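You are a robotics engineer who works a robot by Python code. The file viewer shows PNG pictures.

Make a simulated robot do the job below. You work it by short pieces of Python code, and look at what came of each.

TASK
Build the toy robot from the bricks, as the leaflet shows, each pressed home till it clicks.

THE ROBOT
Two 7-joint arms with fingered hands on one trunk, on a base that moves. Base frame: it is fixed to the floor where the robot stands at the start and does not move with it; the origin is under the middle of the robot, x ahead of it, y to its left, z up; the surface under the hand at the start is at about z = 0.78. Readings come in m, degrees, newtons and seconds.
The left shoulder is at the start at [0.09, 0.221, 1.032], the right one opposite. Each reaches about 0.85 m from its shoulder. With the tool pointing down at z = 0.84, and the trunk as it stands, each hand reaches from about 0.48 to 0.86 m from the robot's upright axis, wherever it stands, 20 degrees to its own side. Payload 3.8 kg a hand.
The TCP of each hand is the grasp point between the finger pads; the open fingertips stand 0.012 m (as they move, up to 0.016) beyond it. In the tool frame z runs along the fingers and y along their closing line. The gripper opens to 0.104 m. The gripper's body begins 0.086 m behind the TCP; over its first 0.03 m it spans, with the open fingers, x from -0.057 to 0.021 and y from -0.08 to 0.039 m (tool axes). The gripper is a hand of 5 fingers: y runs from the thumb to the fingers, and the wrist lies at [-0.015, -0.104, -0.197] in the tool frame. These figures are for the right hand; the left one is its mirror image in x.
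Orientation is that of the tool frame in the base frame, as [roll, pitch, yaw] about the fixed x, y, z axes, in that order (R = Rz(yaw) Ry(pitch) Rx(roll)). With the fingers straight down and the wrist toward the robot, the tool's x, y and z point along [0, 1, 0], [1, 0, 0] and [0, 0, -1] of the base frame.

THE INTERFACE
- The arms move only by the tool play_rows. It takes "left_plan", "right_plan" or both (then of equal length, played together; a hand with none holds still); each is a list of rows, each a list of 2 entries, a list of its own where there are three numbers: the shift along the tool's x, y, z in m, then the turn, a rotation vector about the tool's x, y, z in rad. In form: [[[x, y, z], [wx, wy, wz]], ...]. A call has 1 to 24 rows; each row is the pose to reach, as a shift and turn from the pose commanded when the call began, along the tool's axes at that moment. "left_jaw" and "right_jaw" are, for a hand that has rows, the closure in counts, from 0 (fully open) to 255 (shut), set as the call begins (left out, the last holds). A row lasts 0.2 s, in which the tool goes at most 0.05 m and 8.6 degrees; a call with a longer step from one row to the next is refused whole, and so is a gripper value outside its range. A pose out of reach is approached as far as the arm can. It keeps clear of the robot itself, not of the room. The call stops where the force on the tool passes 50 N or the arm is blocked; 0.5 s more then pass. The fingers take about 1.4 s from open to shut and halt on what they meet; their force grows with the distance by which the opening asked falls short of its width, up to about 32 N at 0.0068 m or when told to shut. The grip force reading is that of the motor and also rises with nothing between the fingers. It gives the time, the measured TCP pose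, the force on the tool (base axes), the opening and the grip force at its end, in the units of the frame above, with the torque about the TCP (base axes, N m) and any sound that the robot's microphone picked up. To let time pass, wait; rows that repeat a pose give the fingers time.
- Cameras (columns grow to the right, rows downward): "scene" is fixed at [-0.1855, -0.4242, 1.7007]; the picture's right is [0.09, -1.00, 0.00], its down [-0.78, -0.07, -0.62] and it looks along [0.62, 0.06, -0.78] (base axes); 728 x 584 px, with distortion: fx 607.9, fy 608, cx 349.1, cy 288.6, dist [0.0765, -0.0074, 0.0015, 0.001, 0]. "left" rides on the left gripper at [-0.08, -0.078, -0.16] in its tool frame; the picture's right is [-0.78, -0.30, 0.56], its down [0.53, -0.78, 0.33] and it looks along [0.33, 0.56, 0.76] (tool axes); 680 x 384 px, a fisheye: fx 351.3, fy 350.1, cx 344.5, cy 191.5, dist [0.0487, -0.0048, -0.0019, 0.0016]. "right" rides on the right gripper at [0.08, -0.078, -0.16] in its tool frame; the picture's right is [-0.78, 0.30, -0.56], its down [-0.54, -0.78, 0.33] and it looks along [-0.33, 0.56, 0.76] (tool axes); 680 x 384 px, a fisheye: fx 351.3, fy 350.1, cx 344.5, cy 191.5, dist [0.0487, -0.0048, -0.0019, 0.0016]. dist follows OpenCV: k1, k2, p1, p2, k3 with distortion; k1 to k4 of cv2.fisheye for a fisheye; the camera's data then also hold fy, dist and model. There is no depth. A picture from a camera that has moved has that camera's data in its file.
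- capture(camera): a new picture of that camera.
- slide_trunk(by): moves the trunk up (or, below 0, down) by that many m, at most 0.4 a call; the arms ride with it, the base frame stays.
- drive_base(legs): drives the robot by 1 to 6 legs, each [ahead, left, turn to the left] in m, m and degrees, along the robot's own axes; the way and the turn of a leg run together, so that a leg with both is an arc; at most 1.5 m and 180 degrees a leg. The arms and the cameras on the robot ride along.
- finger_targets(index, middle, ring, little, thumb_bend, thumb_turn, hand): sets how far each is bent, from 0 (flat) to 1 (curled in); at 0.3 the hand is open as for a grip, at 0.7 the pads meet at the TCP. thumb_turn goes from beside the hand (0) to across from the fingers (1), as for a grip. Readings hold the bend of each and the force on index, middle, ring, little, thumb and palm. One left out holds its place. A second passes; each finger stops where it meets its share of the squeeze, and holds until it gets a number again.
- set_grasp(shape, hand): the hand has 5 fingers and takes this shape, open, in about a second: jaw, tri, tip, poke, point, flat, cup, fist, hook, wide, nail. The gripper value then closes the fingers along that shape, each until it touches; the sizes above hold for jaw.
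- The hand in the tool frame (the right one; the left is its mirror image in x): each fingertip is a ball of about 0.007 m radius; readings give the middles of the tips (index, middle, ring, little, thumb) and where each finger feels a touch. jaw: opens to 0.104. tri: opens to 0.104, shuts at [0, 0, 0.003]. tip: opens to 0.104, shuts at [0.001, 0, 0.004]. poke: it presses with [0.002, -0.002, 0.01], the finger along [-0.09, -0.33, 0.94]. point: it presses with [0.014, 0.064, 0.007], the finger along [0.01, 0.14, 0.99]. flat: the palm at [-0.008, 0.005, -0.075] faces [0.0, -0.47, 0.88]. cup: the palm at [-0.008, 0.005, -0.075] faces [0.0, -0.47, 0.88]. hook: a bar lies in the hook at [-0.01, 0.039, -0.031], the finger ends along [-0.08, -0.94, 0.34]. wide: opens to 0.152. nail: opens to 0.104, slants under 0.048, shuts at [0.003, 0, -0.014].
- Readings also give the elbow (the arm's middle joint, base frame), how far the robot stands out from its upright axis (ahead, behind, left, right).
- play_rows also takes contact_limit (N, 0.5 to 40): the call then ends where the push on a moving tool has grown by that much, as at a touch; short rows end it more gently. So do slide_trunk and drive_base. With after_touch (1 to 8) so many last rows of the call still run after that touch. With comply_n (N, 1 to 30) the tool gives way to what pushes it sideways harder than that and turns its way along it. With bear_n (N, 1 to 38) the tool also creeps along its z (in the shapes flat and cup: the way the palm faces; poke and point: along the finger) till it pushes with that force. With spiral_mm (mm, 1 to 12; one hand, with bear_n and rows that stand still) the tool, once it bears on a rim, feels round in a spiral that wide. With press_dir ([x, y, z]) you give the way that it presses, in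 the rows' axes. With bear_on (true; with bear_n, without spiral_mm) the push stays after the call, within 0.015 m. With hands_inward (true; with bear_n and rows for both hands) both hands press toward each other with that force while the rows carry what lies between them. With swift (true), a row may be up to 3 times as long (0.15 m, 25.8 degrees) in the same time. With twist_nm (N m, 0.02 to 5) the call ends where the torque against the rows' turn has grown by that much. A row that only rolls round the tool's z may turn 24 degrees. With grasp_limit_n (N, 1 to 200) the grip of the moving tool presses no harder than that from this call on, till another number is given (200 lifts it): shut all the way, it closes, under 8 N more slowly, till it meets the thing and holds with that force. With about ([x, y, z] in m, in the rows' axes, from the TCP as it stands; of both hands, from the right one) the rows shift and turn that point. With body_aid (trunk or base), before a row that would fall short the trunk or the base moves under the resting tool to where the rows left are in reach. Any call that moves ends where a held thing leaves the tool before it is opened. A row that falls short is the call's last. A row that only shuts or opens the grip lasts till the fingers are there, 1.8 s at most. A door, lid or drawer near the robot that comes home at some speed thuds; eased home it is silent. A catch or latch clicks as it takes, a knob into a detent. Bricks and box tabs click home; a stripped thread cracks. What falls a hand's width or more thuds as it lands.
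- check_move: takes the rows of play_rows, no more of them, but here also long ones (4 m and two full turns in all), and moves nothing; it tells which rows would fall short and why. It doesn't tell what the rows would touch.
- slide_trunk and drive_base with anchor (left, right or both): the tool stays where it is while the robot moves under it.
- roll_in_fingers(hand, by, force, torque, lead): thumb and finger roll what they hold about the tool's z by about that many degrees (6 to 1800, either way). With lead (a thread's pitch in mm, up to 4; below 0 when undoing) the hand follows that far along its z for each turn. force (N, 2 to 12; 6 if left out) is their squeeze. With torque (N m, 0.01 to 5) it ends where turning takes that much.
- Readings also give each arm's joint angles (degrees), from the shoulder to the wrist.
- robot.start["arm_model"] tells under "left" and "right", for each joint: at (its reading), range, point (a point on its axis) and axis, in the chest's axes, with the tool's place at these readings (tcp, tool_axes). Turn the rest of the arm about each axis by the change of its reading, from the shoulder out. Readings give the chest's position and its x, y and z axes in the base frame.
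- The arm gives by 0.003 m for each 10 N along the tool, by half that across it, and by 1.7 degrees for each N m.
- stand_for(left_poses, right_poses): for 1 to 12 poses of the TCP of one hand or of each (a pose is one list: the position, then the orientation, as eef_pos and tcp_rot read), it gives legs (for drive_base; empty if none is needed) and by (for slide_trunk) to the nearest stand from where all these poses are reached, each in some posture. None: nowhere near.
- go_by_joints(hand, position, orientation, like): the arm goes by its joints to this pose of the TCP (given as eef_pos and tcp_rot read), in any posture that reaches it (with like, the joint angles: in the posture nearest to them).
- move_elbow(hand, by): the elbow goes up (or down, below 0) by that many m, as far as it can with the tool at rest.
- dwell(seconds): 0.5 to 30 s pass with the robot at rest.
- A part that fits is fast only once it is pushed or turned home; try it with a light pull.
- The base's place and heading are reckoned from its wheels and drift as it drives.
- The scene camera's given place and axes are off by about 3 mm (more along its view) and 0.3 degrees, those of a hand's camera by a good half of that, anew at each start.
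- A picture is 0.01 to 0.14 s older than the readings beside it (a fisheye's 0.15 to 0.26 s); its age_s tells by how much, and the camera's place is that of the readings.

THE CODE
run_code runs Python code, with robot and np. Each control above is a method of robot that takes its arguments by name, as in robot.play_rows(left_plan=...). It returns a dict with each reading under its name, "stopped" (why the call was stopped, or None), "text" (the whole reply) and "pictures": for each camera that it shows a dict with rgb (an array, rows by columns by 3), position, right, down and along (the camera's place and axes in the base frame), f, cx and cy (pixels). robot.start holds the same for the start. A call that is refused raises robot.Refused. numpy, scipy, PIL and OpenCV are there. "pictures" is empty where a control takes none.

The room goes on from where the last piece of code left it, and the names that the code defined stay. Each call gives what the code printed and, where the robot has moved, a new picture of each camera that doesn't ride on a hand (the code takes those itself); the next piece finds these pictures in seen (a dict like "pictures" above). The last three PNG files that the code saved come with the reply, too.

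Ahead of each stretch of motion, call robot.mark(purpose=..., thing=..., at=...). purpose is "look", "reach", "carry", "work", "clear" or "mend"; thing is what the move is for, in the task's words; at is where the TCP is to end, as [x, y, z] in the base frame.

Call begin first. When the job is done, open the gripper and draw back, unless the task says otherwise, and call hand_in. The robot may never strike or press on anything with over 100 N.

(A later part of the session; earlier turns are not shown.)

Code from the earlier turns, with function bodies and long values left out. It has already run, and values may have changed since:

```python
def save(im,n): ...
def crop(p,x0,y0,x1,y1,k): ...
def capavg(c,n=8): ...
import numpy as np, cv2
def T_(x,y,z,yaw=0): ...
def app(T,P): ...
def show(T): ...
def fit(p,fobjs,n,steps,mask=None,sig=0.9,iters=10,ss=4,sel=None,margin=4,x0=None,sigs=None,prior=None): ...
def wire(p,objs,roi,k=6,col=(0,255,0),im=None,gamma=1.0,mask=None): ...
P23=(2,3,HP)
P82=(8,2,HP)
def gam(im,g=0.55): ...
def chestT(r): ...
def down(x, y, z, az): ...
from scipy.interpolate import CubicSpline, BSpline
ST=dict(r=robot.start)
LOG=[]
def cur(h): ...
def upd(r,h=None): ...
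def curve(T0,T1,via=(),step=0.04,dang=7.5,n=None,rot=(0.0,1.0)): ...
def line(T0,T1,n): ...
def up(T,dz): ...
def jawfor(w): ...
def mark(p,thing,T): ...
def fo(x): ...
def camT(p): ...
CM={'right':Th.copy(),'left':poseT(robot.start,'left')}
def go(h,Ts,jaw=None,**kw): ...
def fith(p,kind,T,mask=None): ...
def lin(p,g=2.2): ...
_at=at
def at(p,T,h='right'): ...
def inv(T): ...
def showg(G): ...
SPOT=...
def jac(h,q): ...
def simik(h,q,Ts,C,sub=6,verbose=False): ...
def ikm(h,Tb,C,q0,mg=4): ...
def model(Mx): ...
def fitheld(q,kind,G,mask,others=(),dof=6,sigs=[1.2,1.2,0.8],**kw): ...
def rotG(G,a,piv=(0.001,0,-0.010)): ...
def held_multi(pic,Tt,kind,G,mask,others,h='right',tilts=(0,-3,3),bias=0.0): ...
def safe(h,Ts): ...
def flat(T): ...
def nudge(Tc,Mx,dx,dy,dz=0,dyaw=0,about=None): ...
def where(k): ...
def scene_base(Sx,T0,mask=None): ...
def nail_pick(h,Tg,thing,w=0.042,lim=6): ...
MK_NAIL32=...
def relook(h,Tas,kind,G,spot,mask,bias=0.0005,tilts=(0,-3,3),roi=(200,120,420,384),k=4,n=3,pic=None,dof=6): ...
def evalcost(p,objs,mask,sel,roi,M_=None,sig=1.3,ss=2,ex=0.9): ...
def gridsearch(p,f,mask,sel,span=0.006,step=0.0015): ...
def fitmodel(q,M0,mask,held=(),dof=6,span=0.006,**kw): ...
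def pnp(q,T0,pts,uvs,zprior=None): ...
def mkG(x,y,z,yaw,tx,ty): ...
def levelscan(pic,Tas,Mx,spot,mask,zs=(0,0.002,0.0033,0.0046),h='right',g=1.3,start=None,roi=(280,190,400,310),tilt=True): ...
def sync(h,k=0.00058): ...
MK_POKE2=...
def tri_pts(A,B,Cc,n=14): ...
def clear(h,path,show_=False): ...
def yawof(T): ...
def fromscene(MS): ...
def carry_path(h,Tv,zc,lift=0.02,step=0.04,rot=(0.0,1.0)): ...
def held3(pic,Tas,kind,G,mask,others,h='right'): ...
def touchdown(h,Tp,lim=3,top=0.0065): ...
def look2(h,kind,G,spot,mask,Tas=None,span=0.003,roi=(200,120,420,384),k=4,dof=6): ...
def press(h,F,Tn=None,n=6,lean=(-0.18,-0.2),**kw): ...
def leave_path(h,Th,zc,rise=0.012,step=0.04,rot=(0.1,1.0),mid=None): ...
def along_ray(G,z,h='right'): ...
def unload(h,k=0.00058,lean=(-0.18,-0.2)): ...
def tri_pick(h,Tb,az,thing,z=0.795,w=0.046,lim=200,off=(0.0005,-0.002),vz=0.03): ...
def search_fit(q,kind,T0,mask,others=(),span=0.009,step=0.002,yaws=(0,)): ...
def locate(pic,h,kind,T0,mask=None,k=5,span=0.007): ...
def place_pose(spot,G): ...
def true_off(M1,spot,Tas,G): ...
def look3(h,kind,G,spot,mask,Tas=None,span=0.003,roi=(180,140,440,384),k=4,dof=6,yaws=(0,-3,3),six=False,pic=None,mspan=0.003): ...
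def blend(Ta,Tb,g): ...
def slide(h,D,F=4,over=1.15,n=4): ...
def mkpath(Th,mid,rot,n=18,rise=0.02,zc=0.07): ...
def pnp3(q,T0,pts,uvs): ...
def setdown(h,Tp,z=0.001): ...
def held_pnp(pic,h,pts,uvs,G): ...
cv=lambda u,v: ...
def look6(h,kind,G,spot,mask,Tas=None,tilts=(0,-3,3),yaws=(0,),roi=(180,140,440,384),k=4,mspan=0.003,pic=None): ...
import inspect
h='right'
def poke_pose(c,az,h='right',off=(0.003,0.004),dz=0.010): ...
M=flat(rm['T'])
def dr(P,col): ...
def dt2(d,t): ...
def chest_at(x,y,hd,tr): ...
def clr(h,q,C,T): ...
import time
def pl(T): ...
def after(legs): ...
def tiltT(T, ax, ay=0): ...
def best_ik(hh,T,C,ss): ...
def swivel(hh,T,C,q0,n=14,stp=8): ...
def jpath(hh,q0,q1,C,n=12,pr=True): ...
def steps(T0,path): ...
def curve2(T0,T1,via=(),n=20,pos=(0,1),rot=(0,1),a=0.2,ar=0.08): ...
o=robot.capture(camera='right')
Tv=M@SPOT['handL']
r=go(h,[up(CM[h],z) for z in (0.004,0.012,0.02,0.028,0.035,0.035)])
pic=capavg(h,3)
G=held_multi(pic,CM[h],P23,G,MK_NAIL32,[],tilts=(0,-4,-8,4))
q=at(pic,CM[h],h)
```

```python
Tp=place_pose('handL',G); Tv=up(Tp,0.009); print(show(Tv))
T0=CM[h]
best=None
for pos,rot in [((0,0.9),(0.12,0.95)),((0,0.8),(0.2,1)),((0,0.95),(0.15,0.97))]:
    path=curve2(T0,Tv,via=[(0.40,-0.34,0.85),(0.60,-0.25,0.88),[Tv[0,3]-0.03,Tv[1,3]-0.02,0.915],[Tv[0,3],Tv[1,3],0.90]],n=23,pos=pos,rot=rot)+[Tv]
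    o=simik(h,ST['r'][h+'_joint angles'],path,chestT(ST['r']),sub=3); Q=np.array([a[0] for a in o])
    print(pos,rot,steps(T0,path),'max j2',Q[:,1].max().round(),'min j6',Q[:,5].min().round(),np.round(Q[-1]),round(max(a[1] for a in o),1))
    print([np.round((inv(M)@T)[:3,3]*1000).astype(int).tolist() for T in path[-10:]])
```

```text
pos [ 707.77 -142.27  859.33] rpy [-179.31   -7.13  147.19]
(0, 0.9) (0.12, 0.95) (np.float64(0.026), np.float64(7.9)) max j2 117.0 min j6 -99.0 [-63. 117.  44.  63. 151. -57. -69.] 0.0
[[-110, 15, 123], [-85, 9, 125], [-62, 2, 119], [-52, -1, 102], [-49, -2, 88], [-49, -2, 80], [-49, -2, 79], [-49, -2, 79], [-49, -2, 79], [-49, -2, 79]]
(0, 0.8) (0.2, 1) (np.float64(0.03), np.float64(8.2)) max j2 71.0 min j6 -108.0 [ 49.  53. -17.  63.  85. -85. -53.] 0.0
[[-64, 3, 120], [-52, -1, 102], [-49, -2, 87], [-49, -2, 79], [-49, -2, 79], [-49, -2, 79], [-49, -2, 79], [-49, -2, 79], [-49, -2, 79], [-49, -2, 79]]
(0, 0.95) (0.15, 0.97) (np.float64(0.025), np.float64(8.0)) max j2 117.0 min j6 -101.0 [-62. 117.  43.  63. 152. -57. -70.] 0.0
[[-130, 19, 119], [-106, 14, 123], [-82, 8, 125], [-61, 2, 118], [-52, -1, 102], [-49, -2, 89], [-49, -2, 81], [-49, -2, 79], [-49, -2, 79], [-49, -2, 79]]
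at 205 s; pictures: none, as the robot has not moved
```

```python
from scipy.interpolate import PchipInterpolator
def curve3(T0,T1,via,n,sk,rot=(0,1),ar=0.08):
    """sk: knots (time fraction, way fraction)"""
    cp=np.array([T0[:3,3],*via,T1[:3,3]],float); k=min(3,len(cp)-1)
    kn=np.r_[[0]*k,np.linspace(0,1,len(cp)-k+1),[1]*k]; u=np.linspace(0,1,400); P=BSpline(kn,cp,k)(u)
    s=np.r_[0,np.cumsum(np.linalg.norm(np.diff(P,axis=0),axis=1))]; Ls=s[-1]
    sk=np.array([(-0.1,0),(0,0),*sk,(1,1),(1.1,1)]); f=PchipInterpolator(sk[:,0],sk[:,1])
    R=[T[:3,:3] for T in curve2(T0,T1,n=n,rot=rot,ar=ar)]; out=[]
    for t,Rr in zip(np.arange(1,n+1)/n,R):
        T=np.eye(4); T[:3,3]=[np.interp(float(f(t))*Ls,s,P[:,i]) for i in range(3)]; T[:3,:3]=Rr; out.append(T)
    return out
def probe(hh,path,q=None,C=None,T0=None):
    o=simik(hh,ST['r'][hh+'_joint angles'] if q is None else q,path,chestT(ST['r']) if C is None else C,sub=3); Q=np.array([a[0] for a in o])
    print(steps(CM[hh] if T0 is None else T0,path),'max j2',Q[:,1].max().round(),'min j6',Q[:,5].min().round(),np.round(Q[-1]),'short',round(max(a[1] for a in o),1)); return o
for sk,rot in [([(0.15,0.13),(0.5,0.66),(0.8,0.94)],(0.14,0.96)),([(0.15,0.15),(0.45,0.65),(0.8,0.93)],(0.16,0.97))]:
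    path=curve3(T0,Tv,[(0.40,-0.34,0.85),(0.60,-0.25,0.88),[Tv[0,3]-0.03,Tv[1,3]-0.02,0.915],[Tv[0,3],Tv[1,3],0.90]],23,sk,rot)+[Tv]
    probe(h,path)
    print([np.round((inv(M)@T)[:3,3]*1000).astype(int).tolist() for T in path[-14:]])
```

```text
(np.float64(0.032), np.float64(8.0)) max j2 77.0 min j6 -104.0 [ 49.  54. -19.  63.  87. -84. -53.] short 0.0
[[-171, 31, 110], [-150, 25, 114], [-130, 19, 119], [-109, 14, 123], [-90, 10, 125], [-73, 6, 124], [-60, 2, 117], [-54, -1, 108], [-51, -2, 100], [-50, -2, 92], [-49, -2, 85], [-49, -2, 81], [-49, -2, 79], [-49, -2, 79]]
(np.float64(0.036), np.float64(8.1)) max j2 71.0 min j6 -106.0 [ 49.  53. -16.  63.  85. -85. -53.] short 0.0
[[-152, 25, 114], [-134, 20, 118], [-117, 16, 122], [-101, 13, 124], [-86, 9, 125], [-73, 6, 124], [-63, 2, 119], [-56, 0, 112], [-52, -1, 103], [-50, -2, 95], [-49, -2, 87], [-49, -2, 81], [-49, -2, 79], [-49, -2, 79]]
at 205 s; pictures: none, as the robot has not moved
```

```python
mark('carry','yellow 2x3 plate',Tp)
if clear(h,path):
    r=go(h,path); print(r[h+'_joint angles'])
    pic,M1,G2=look6(h,P23,G,'handL',MK_NAIL32)
```

```text
24 rows; leaflet 0.060 table 0.112 short 0.0 end q [ 49.  53. -16.  63.  85. -85. -53.]
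t=210.3 stop=None right: pos [ 706.6 -141.5  862.1] rot [-179.6, -7.2, 147.3] F [-1.1, 0.5, 0.8] M [0.02, -0.01, -0.03] open 0.026 grip 5.8 ff [4.7, 0.0, 0.0, 0.0, 4.6, 0.0]
   > right joints allow a turn about the tool's z of: [190.0, -30.0]
[48.5, 53.0, -15.9, 63.0, 85.3, -85.4, -53.5]
base pos [736.75 -97.39 779.98] rpy [ 0.    0.   57.25] 5.7
  g1.3 in tool [-5.06  1.15 -5.8 ] yaw -92.41 tilt about tool x 2.19, about tool y -12.84 1.544
  g2.2 in tool [-5.1   1.09 -5.97] yaw -92.36 tilt about tool x 2.26, about tool y -13.27 1.159
true offset pos [-4.75  2.5  11.34] rpy [-6.26  2.68 -2.57]
at 210 s; pictures: scene, a.png
```

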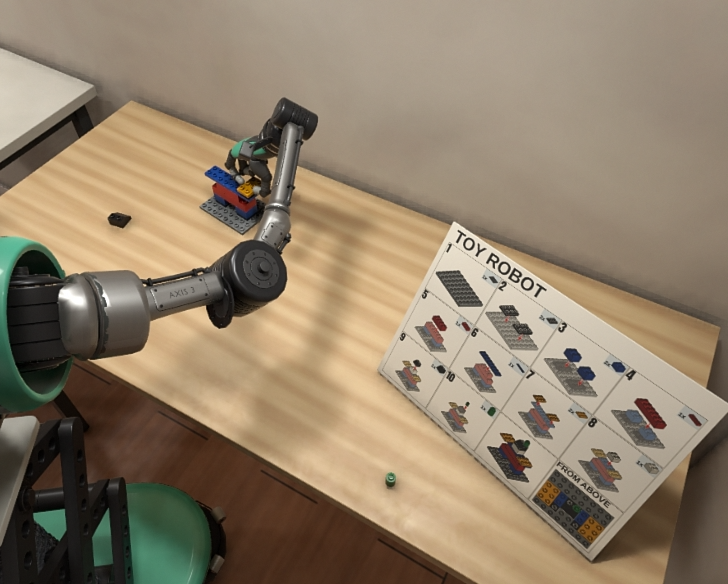

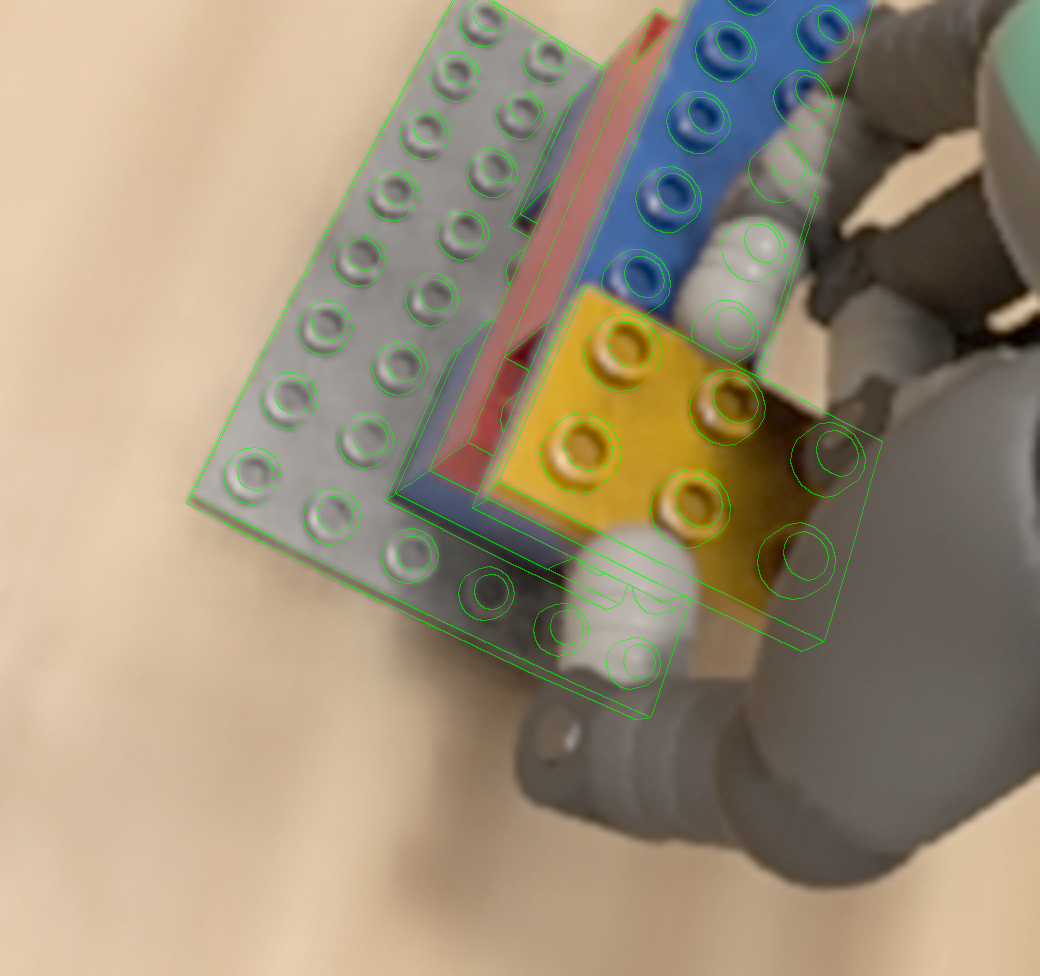

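```python
M=flat(M1); G=G2
CM[h][2,3]=cur(h)[2,3]-0.0005
Tp=place_pose('handL',G); print(show(Tp))
path=line(CM[h],up(Tp,0.008),3)+[up(Tp,0.0065),up(Tp,0.0045),up(Tp,0.0018),up(Tp,0.0018),up(Tp,0.0018)]
r=go(h,path,contact_limit=6)
if r['stopped']: CM[h]=Tp.copy(); sync(h)
print('above home by',round((r[h+'_eef_pos'][2]-Tp[2,3])*1000,1))
pic,M1,G2=look6(h,P23,G,'handL',MK_NAIL32)
```

```text
pos [ 711.96 -139.28  851.37] rpy [177.68 -13.26 150.15]
t=212.3 stop=None right: pos [ 712.6 -140.1  855.2] rot [177.3, -12.9, 150.0] F [-1.1, 0.7, 3.8] M [0.0, 0.0, 0.0] open 0.026 grip 6.2 ff [6.7, 0.1, 0.0, 0.0, 6.9, 0.0]
   > right joints allow a turn about the tool's z of: [180.0, -10.0]
above home by 3.8
base pos [735.54 -97.42 779.78] rpy [ 0.    0.   57.28] 6.0
  g1.3 in tool [-4.52  0.63 -7.32] yaw -92.72 tilt about tool x 3.39, about tool y -14.61 1.419
  g2.2 in tool [-4.93  1.13 -6.42] yaw -92.46 tilt about tool x 3.18, about tool y -14.38 1.102
true offset pos [ 0.69 -0.91  4.51] rpy [-1.15  0.87 -0.18]
at 212 s; pictures: scene, a.png
```

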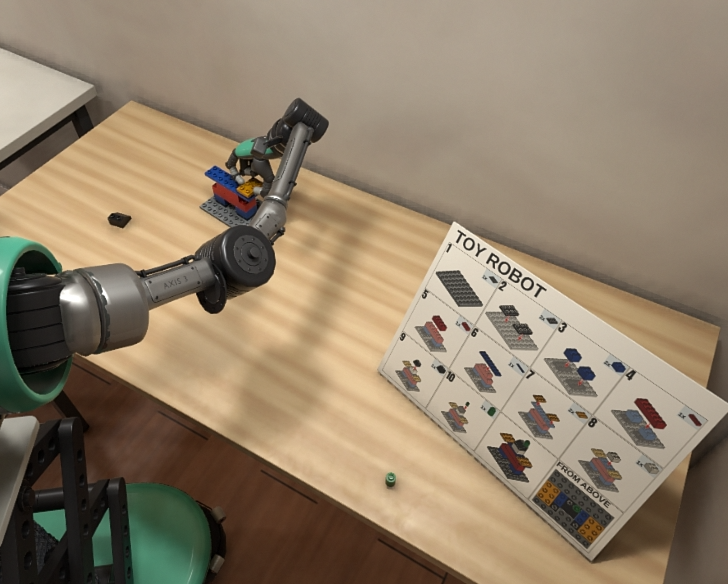

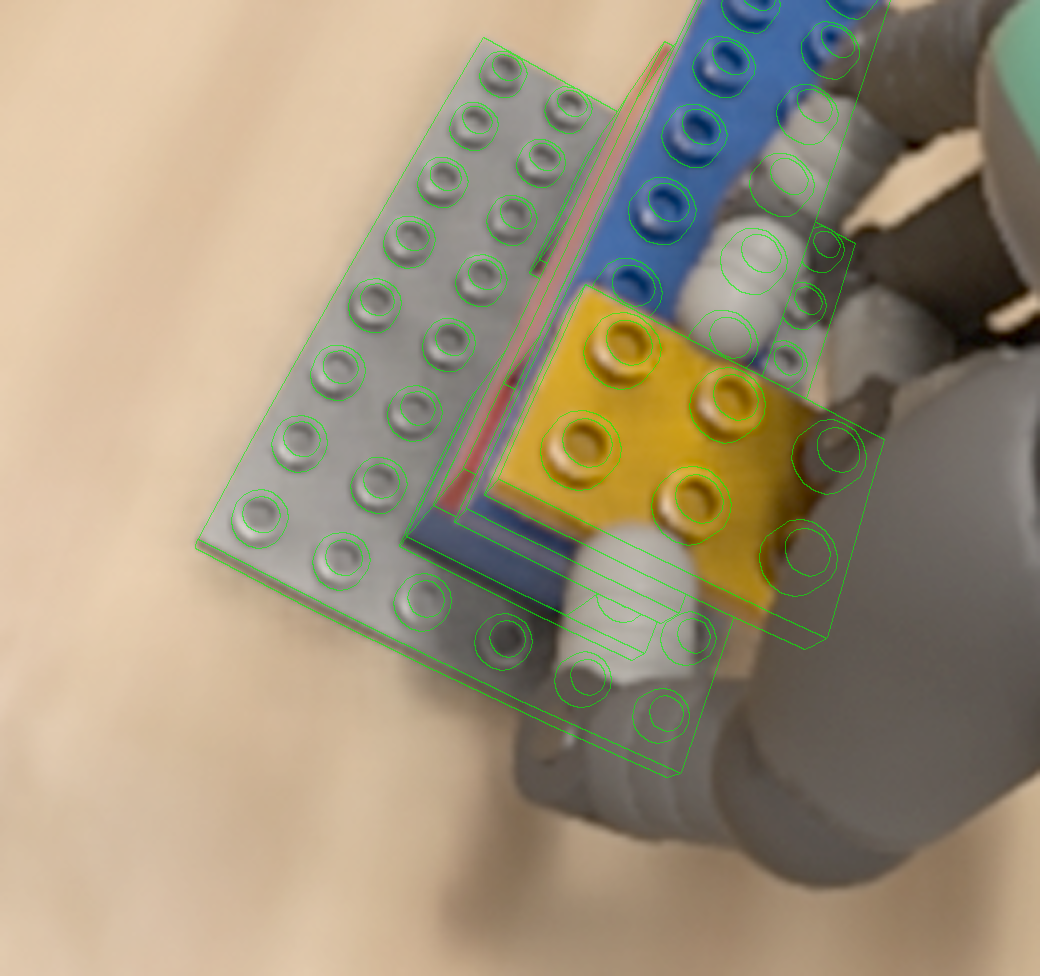

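```python
M=flat(M1); G=G2
Tas=CM[h].copy(); Tas[2,3]=cur(h)[2,3]
D=true_off(M,'handL',Tas,G)
def slide(h,D,F=4,over=1.15,n=4):
    c=(CM[h]@G)[:3,3]
    Tn=nudge(CM[h],M,-D[0,3]*over,-D[1,3]*over,0,-yawof(D)*over,about=c)
    d=CM[h][:3,:3].T@np.array([0,0,-1.0])
    r=go(h,line(CM[h],Tn,n)+[Tn,Tn],bear_n=F,press_dir=[float(a) for a in d]); CM[h]=Tn.copy(); sync(h); return r
r=slide(h,D,F=3.5,over=1.35)
pic,M1,G2=look6(h,P23,G,'handL',MK_NAIL32)
```

```text
true offset pos [ 0.69 -0.91  4.51] rpy [-1.15  0.87 -0.18]
t=213.7 stop=None right: pos [ 710.9 -139.6  855. ] rot [177.5, -12.7, 150.4] F [1.4, 0.2, 2.6] M [-0.01, 0.02, -0.02] open 0.026 grip 5.8 ff [6.4, 0.0, 0.1, 0.0, 5.7, 0.0]
   > right joints allow a turn about the tool's z of: [180.0, -10.0]
   !! commanded pose uncertain
base pos [735.21 -97.67 779.44] rpy [ 0.    0.   57.04] 5.2
  g1.3 in tool [-5.43  1.04 -7.24] yaw -90.22 tilt about tool x 3.79, about tool y -14.85 1.277
  g2.2 in tool [-5.38  0.96 -7.29] yaw -90.10 tilt about tool x 4.03, about tool y -14.71 0.965
true offset pos [ 0.01 -0.67  5.39] rpy [-1.44  1.76  2.61]
at 214 s; pictures: scene, a.png
```

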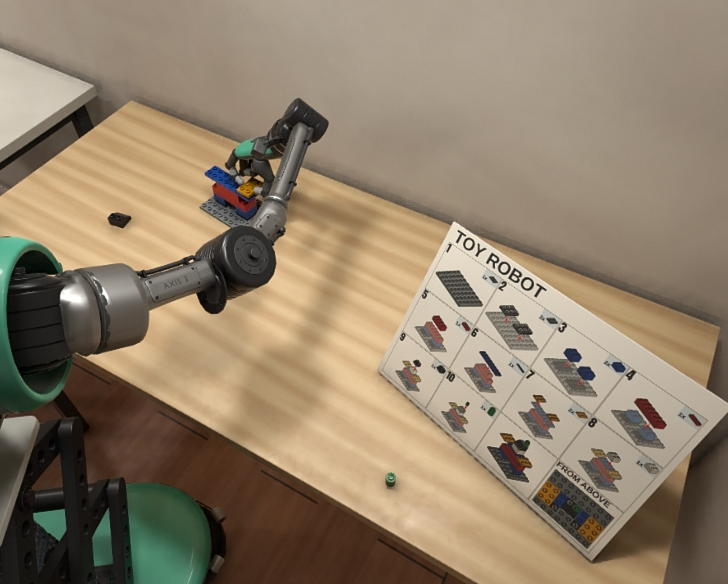

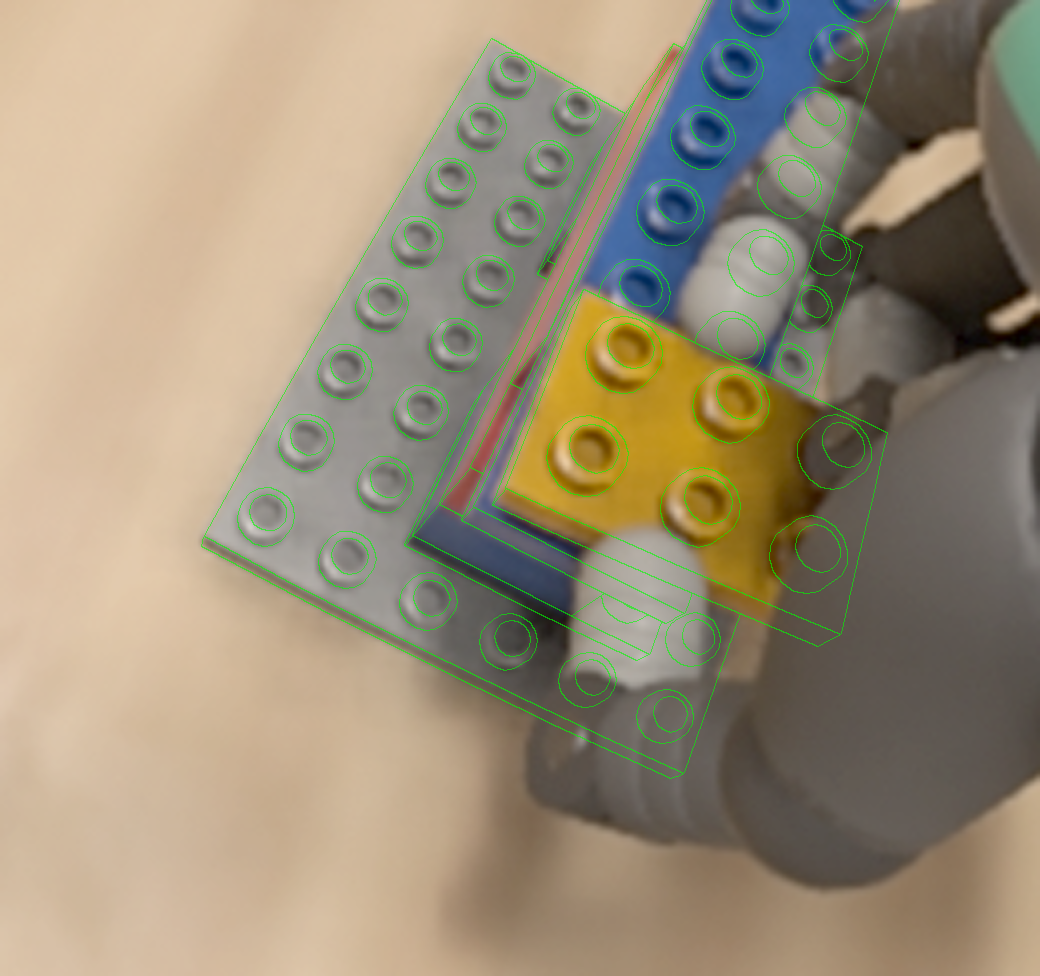

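```python
Tas=CM[h].copy(); Tas[2,3]=cur(h)[2,3]
pic=capavg(h,5)
q=at(pic,Tas,h)
for dof in (4,6):
    rm=fitmodel(q,M1,MK_NAIL32,held=[(P23,Tas@G2)],span=0,dof=dof); print(show(rm['T']),rm['rms'])
# the blue plate alone, as the reference
for g in (1.3,2.2):
    qq=lin(_at(pic,Tas,h),g)
    f=lambda x:[(P82,M1@SPOT['sh']@T_(x[0],x[1],0,np.degrees(x[2]))),(P23,Tas@G2)]+model(M1)[:-1]
    rr=fit(qq,f,3,[2e-4,2e-4,0.004],mask=MK_NAIL32,sel=[0],sigs=[1.2,1.2,.8],smin=10,margin=3); print('blue vs model',show(inv(M1@SPOT['sh'])@rr['objs'][0][1]))
o=levelscan(pic,Tas,M1,'handL',MK_NAIL32,zs=(0.002,0.0033,0.0046,0.0055),start=Tas@G2,roi=(285,195,385,295))
o=levelscan(pic,Tas,M1,'handL',MK_NAIL32,zs=(0.002,0.0033,0.0046,0.0055),start=Tas@G2,roi=(285,195,385,295),g=2.2)
save(cv2.resize(gam(pic['rgb'],0.6)[190:300,280:390],None,fx=9,fy=9,interpolation=cv2.INTER_CUBIC),'b.png')
print(ST['r'][h+'_touch'],ST['r'][h+'_fingertips'])
```

```text
pos [735.21 -97.67 779.42] rpy [ 0.    0.   57.04] 5.769165761293695
pos [735.16 -97.67 779.42] rpy [ 0.09  0.04 57.04] 5.755275277600464
blue vs model pos [-0.18 -0.14  0.  ] rpy [0.   0.   0.13]
blue vs model pos [-0.09 -0.12  0.  ] rpy [0.   0.   0.23]
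pos [ 2.16 -1.02  2.  ] rpy [0. 0. 3.] cost 1.371
pos [ 1.46 -0.74  3.3 ] rpy [0.   0.   2.98] cost 1.385
pos [ 0.77 -0.48  4.6 ] rpy [0.   0.   3.09] cost 1.424
pos [ 0.28 -0.32  5.5 ] rpy [0.   0.   2.99] cost 1.472
pos [ 2.15 -1.02  2.  ] rpy [0.   0.   3.06] cost 1.117
pos [ 1.4  -0.74  3.3 ] rpy [0.   0.   2.91] cost 1.125
pos [ 0.71 -0.49  4.6 ] rpy [0.   0.   2.96] cost 1.156
pos [ 0.24 -0.29  5.5 ] rpy [0.   0.   2.99] cost 1.2
[[-0.0009, 0.015, -0.0076], None, None, None, [-0.0017, -0.0156, -0.0093]] [[0.0029, 0.0204, -0.0144], [-0.0091, -0.0017, -0.0585], [-0.0248, -0.005, -0.0663], [-0.0366, -0.0066, -0.0704], [0.0019, -0.0221, -0.0154]]
at 214 s; pictures: a.png, b.png
```

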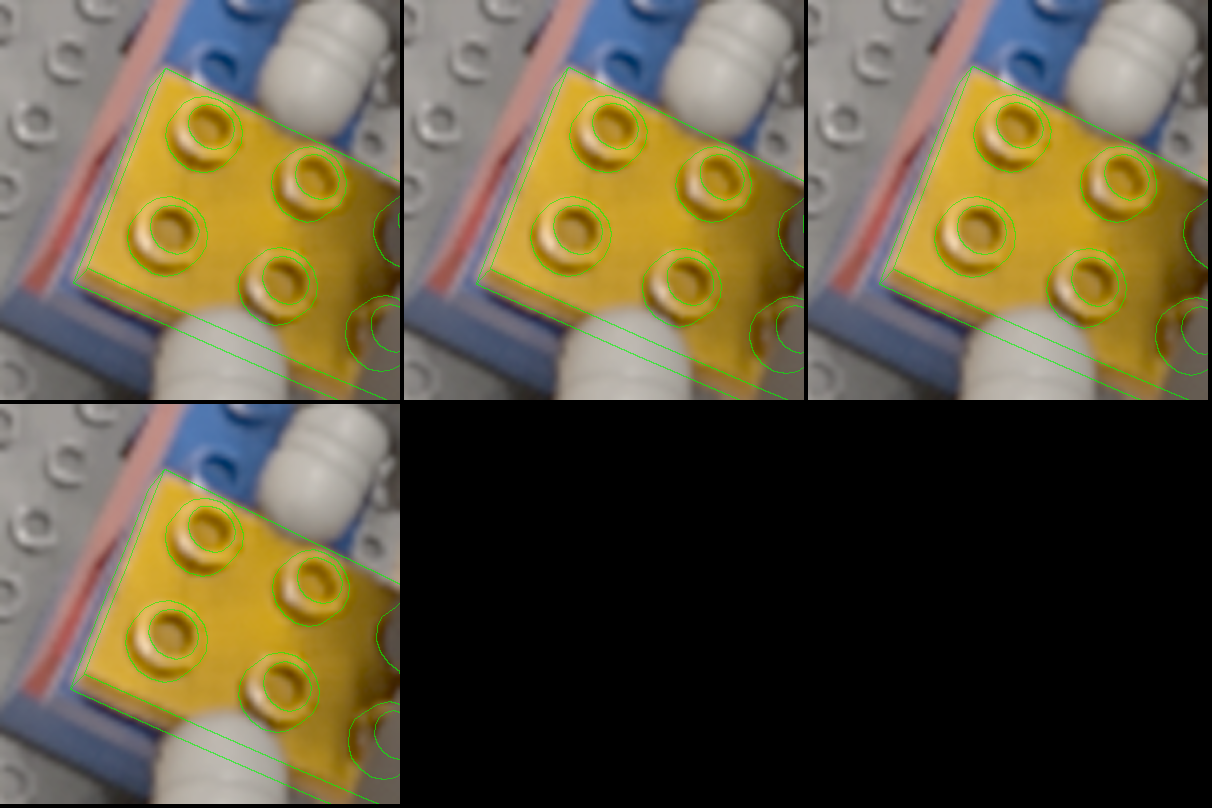

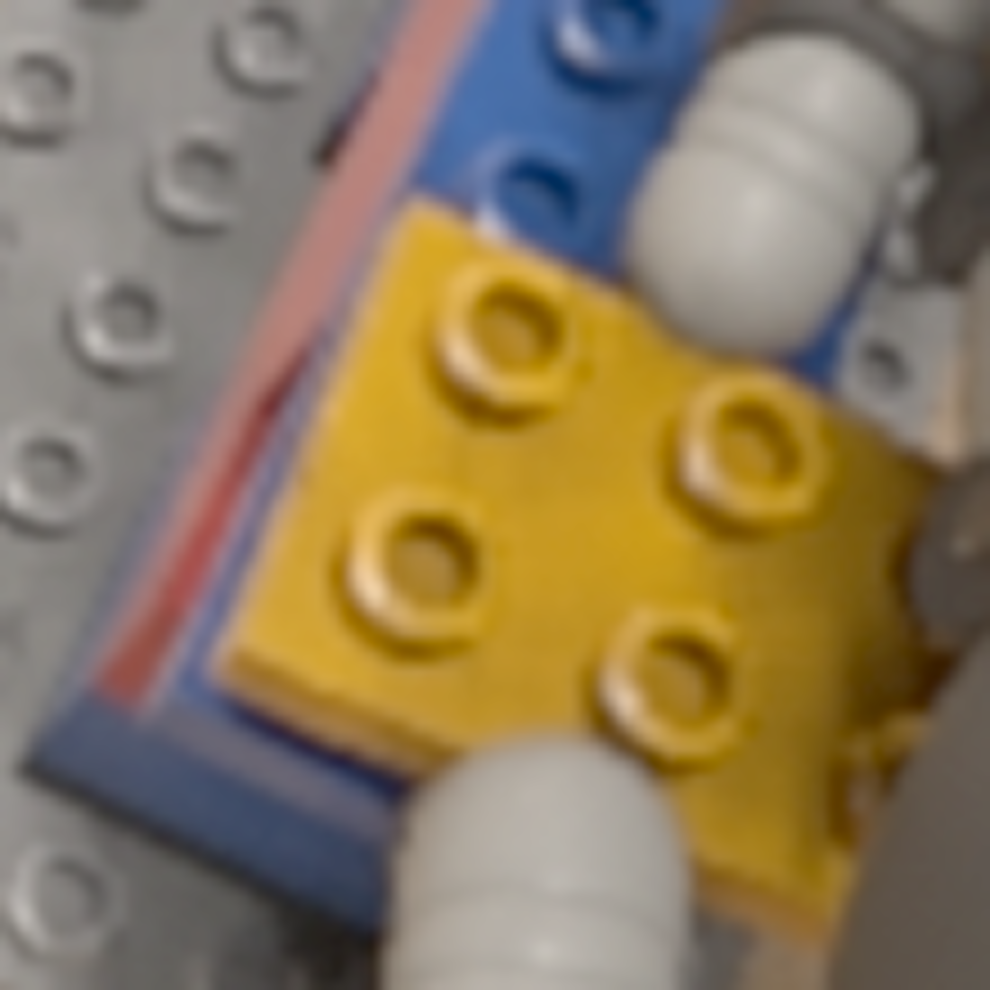

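```python
M=flat(M1); G=G2
c=app(M@SPOT['handL'],[0,0.008,0.008])
Tn=nudge(CM[h],M,-0.0004,0.0005,0,-3.6,about=c)
d=CM[h][:3,:3].T@np.array([0,0,-1.0])
r=go(h,line(CM[h],Tn,4)+[Tn,Tn],bear_n=3,press_dir=[float(a) for a in d]); CM[h]=Tn.copy(); sync(h)
pic,M1,G2=look6(h,P23,G,'handL',MK_NAIL32)
Tas=CM[h].copy(); Tas[2,3]=cur(h)[2,3]
o=levelscan(pic,Tas,M1,'handL',MK_NAIL32,zs=(0.002,0.0033,0.0046),start=Tas@G2,roi=(285,195,385,295))
save(cv2.resize(gam(pic['rgb'],0.6)[190:300,280:390],None,fx=9,fy=9,interpolation=cv2.INTER_CUBIC),'b.png')
```

```text
t=215.1 stop=None right: pos [ 709.7 -139.7  856.1] rot [177.4, -12.8, 146.7] F [-0.1, 0.4, 2.5] M [0.0, -0.03, 0.04] open 0.0259 grip 6.4 ff [7.4, 0.0, 0.0, 0.0, 6.6, 0.1]
   > right joints allow a turn about the tool's z of: [180.0, -20.0]
   !! commanded pose uncertain
base pos [735.02 -97.47 781.31] rpy [ 0.    0.   57.18] 6.3
  g1.3 in tool [-5.46  1.08 -7.03] yaw -89.42 tilt about tool x 3.32, about tool y -13.38 1.534
  g2.2 in tool [-5.67  1.22 -6.8 ] yaw -89.30 tilt about tool x 3.62, about tool y -13.78 1.288
true offset pos [-0.75 -0.49  4.08] rpy [-0.49  1.37 -0.25]
pos [ 0.68 -0.85  2.  ] rpy [ 0.    0.   -0.06] cost 1.524
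pos [ 0.05 -0.54  3.3 ] rpy [0.   0.   0.08] cost 1.541
pos [-0.67 -0.23  4.6 ] rpy [ 0.    0.   -0.04] cost 1.581
at 215 s; pictures: scene, a.png, b.png
```

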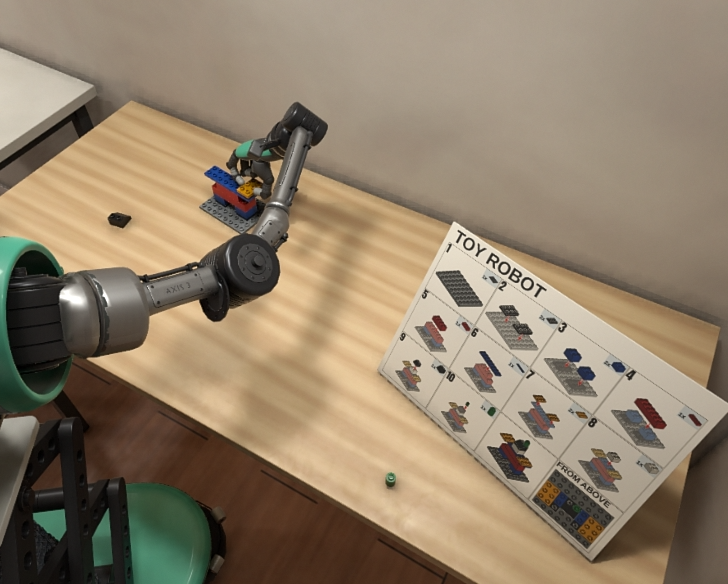

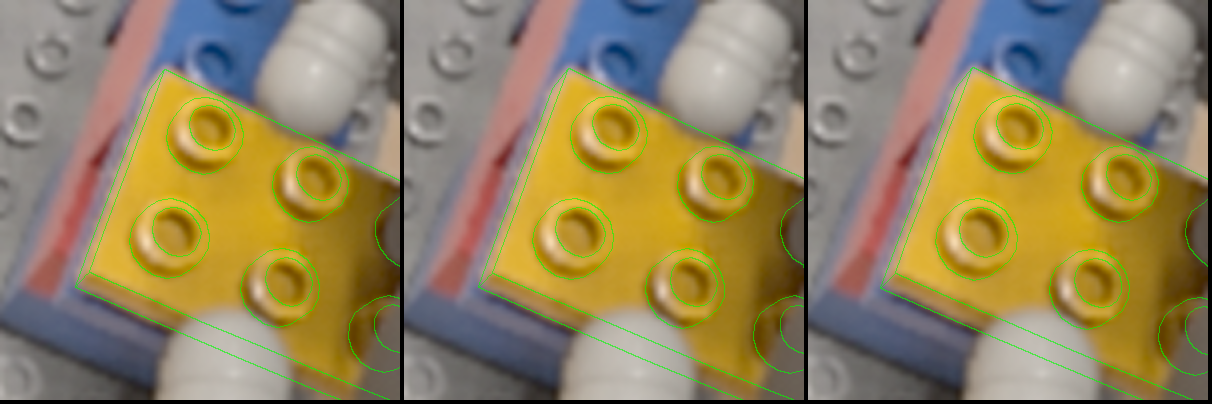

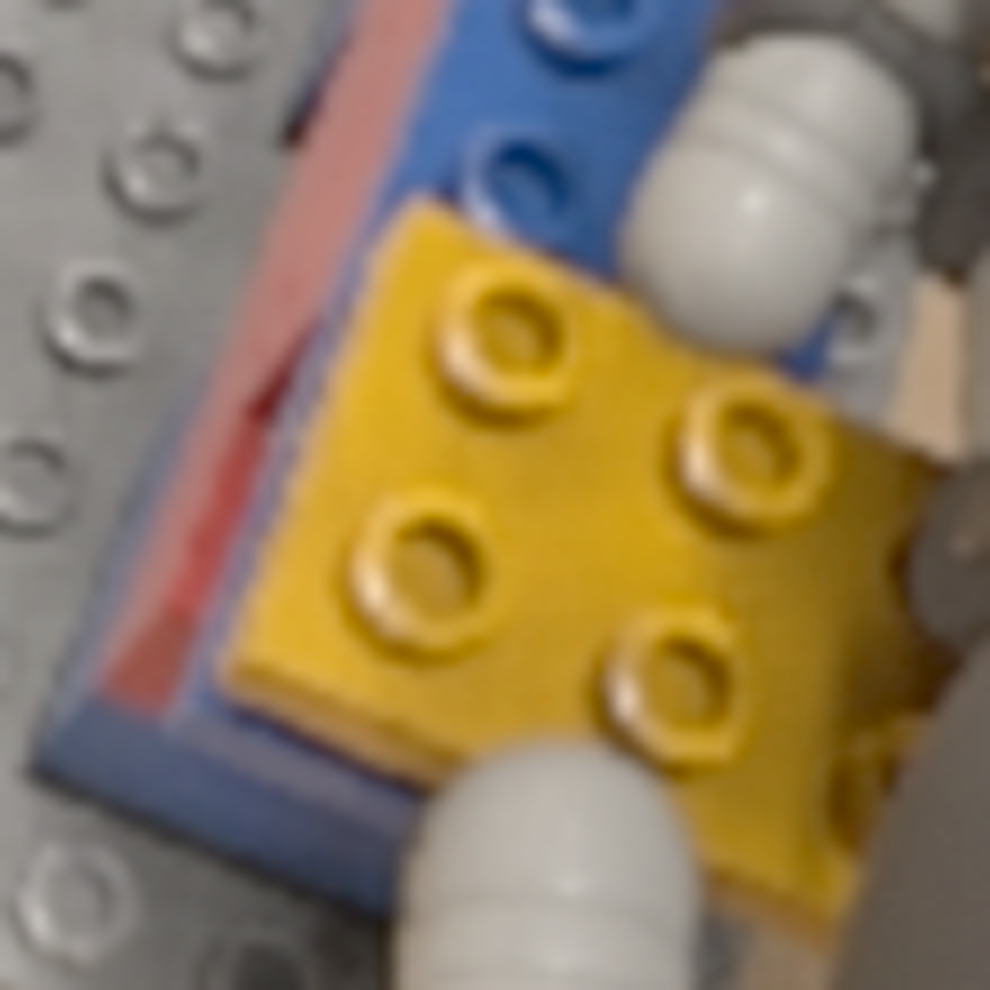

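```python
M=flat(M1); M[2,3]=0.7803; G=G2
c=app(M@SPOT['handL'],[0,0.008,0.0064+0.0033]); az=yawof(M)
Tp=poke_pose(c,az,off=(0.003,0.002)); Th=up(Tp,0.019)
print(show(Th))
mark('clear','yellow 2x3 plate',Th)
r=go(h,[up(CM[h],0.0012)],jaw=jawfor(0.042))
path=[up(CM[h],0.004)]+curve(up(CM[h],0.004),Th,via=[CM[h][:3,3]+[0,0,0.03]],n=4)
if clear(h,path):
    r=go(h,path)
    r=upd(robot.set_grasp(shape='poke',hand=h),h)
    time.sleep(0.3); pic=capavg(h,3); Tas=CM[h].copy(); Tas[2,3]=cur(h)[2,3]
    q=at(pic,Tas,h)
    rm=fitmodel(q,M,MK_POKE2,held=[(P23,M@SPOT['handL']@T_(0,0,0.0033))],span=0.003,dof=4); print(show(rm['T']),rm['rms'])
    o=levelscan(pic,Tas,rm['T'],'handL',MK_POKE2,zs=(0,0.002,0.0033,0.0046),roi=(260,190,380,310))
    save(wire(q,model(rm['T'])+[(P23,rm['T']@SPOT['handL']@T_(0,0,0.0033))],(200,140,440,360),4,gamma=0.6),'b.png')
```

```text
pos [ 710.44 -141.11  895.8 ] rpy [180.     0.   147.18]
t=215.8 stop=None right: pos [ 709.5 -140.4  854.1] rot [177.4, -12.8, 146.5] F [0.7, -0.2, 0.7] M [0.0, -0.04, -0.03] open 0.0294 grip 0.0 ff [0.1, 0.0, 0.1, 0.0, 0.1, 0.0]
   > right joints allow a turn about the tool's z of: [180.0, -20.0]
5 rows; leaflet 0.190 table 0.166 short 0.0 end q [ 45.  57. -13.  73.  84. -82. -50.]
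t=217.6 stop=None right: pos [ 709.4 -141.3  895.5] rot [179.7, 0.4, 147.4] F [0.2, 0.2, 0.9] M [0.02, -0.02, -0.02] open 0.0416 grip 0.1 ff [0.0, 0.0, 0.1, 0.0, 0.0, 0.0]
   > right joints allow a turn about the tool's z of: [130.0, -50.0]
t=219.2 stop=None right: pos [ 709.7 -141.4  895.7] rot [179.7, 0.2, 147.1] F [-0.5, 0.4, 0.2] M [-0.01, 0.03, 0.0] open 0.0 grip 0.1 ff [0.0, 0.0, 0.0, 0.0, 0.0, 0.0]
pos [735.08 -97.86 780.63] rpy [ 0.    0.   56.64] 12.425019560196668
pos [ 1.06 -1.13  0.  ] rpy [ 0.    0.   -0.41] cost 1.787
pos [ 0.22 -0.46  2.  ] rpy [ 0.    0.   -0.54] cost 1.753
pos [-0.22  0.05  3.3 ] rpy [ 0.    0.   -0.38] cost 1.758
pos [-0.72  0.53  4.6 ] rpy [ 0.    0.   -0.26] cost 1.761
at 219 s; pictures: scene, a.png, b.png
```

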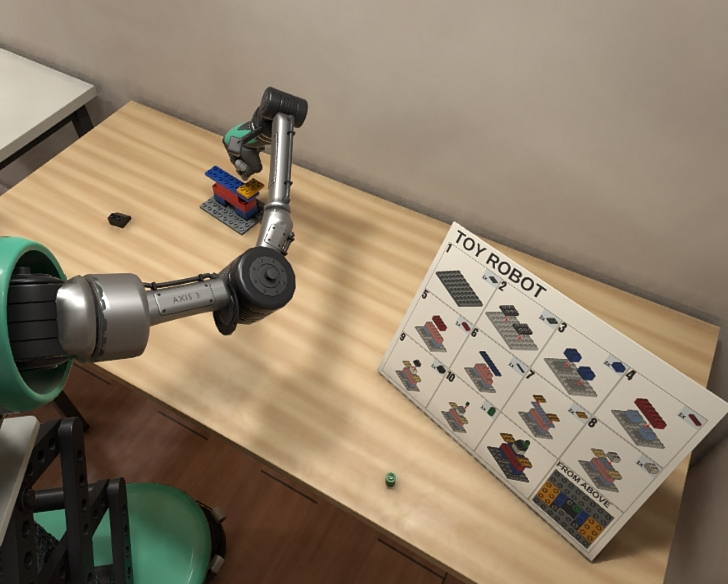

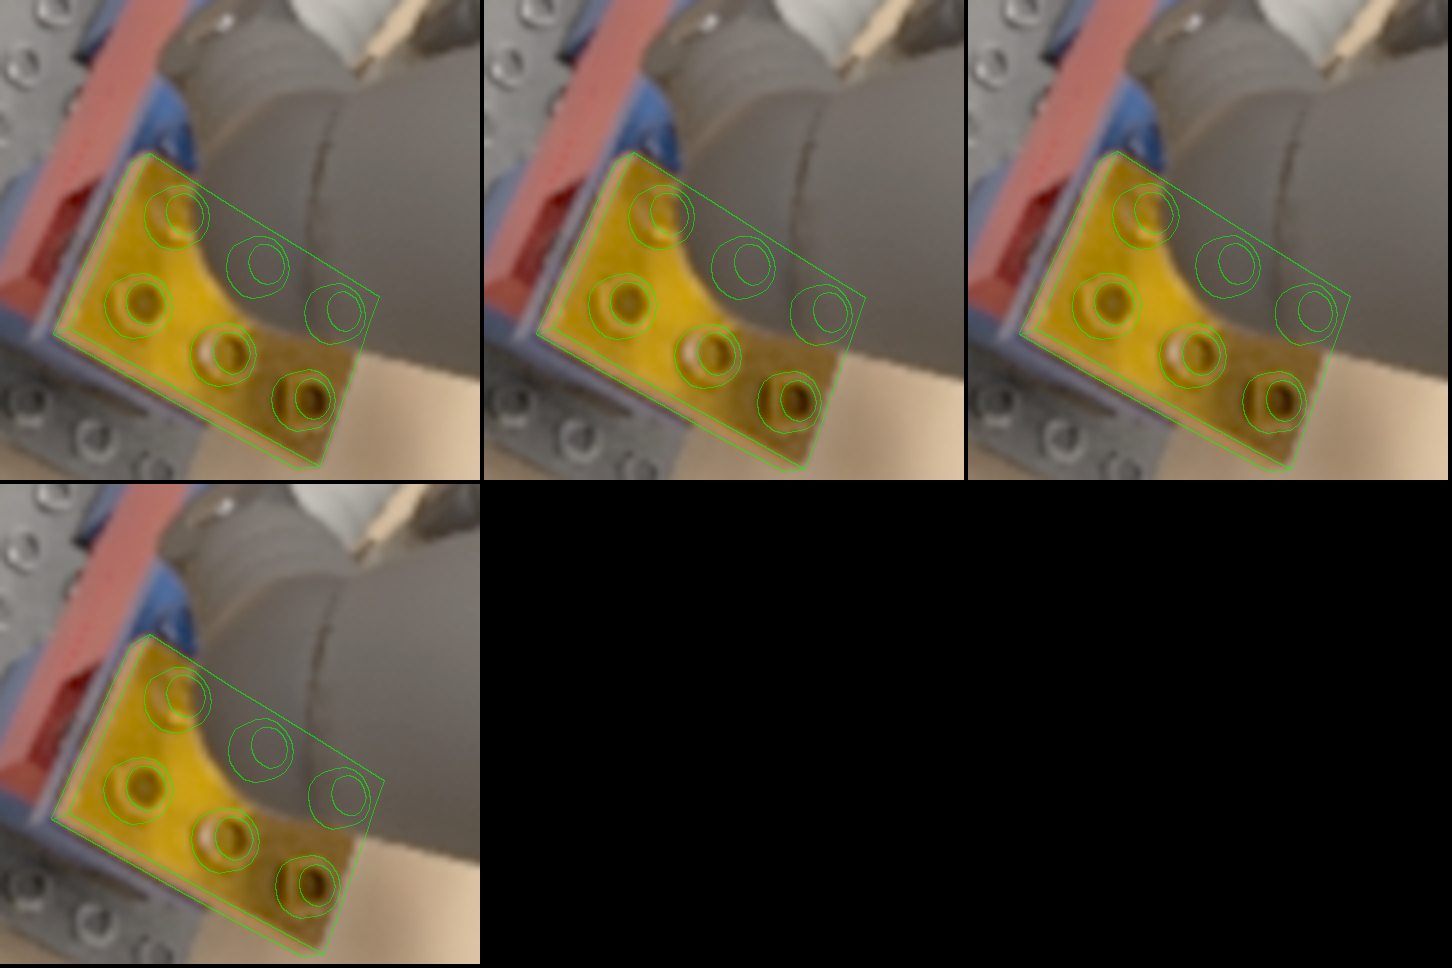

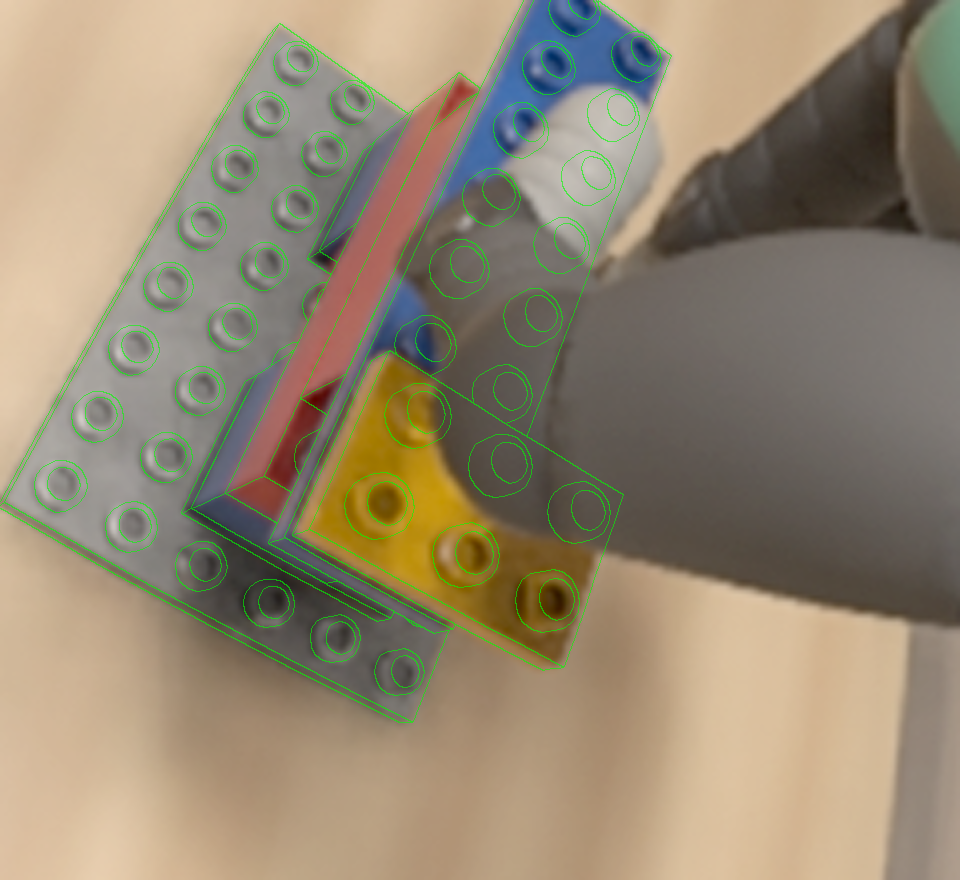

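```python
M=flat(rm['T'])
c=app(M@SPOT['handL'],[0,0.008,0.0064+0.0033]); az=yawof(M)
Tp=poke_pose(c,az,off=(0.003,0.001))
mark('work','press the yellow 2x3 plate home',Tp)
r=go(h,[up(Tp,0.011),up(Tp,0.005),up(Tp,0.002),up(Tp,0.0),up(Tp,-0.002)],contact_limit=3)
print(r.get(h+'_touch'),r[h+'_fingertips'][0])
if r['stopped']: CM[h]=Tp.copy(); sync(h)
print(show(CM[h]),show(Tp))
if abs(r[h+'_eef_pos'][2]-Tp[2,3])<0.0025:
    r=press(h,14,n=6,lean=(-0.05,-0.05))
```

```text
t=221.2 stop=stopped in row 5 (right hand): the force on the tool changed by as much as was asked; the commanded pose now lies on the row's line, as far along as the tool got right: pos [ 710.6 -142.5  877.1] rot [179.7, 0.2, 146.4] F [-0.4, -0.3, 2.0] M [-0.02, 0.0, -0.02] open 0.0 grip 0.2 ff [2.1, 0.0, 0.0, 0.0, 0.0, 0.0]
   > right joints allow a turn about the tool's z of: [200.0, -50.0]
   > stopped in row 5 (right hand): the force on the tool changed by as much as was asked; the commanded pose now lies on the row's line, as far along as the tool got
   !! commanded pose uncertain
[[0.0031, 0.0024, 0.0096], None, None, None, None] [0.002, 0.0, 0.0035]
pos [ 710.64 -140.44  875.94] rpy [180.     0.   146.64] pos [ 710.64 -140.44  877.13] rpy [180.     0.   146.64]
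t=222.9 stop=None right: pos [ 709.7 -141.2  872.3] rot [179.3, 0.4, 146.5] F [-0.4, -0.7, 12.0] M [0.06, 0.01, -0.02] open 0.0 grip 0.1 ff [13.3, 0.1, 0.1, 0.1, 0.0, 0.0]
   > right joints allow a turn about the tool's z of: [140.0, -50.0]
   > heard: click
   !! commanded pose uncertain
[[0.004, 0.0026, 0.0097], None, None, None, None]
at 223 s; pictures: scene
```

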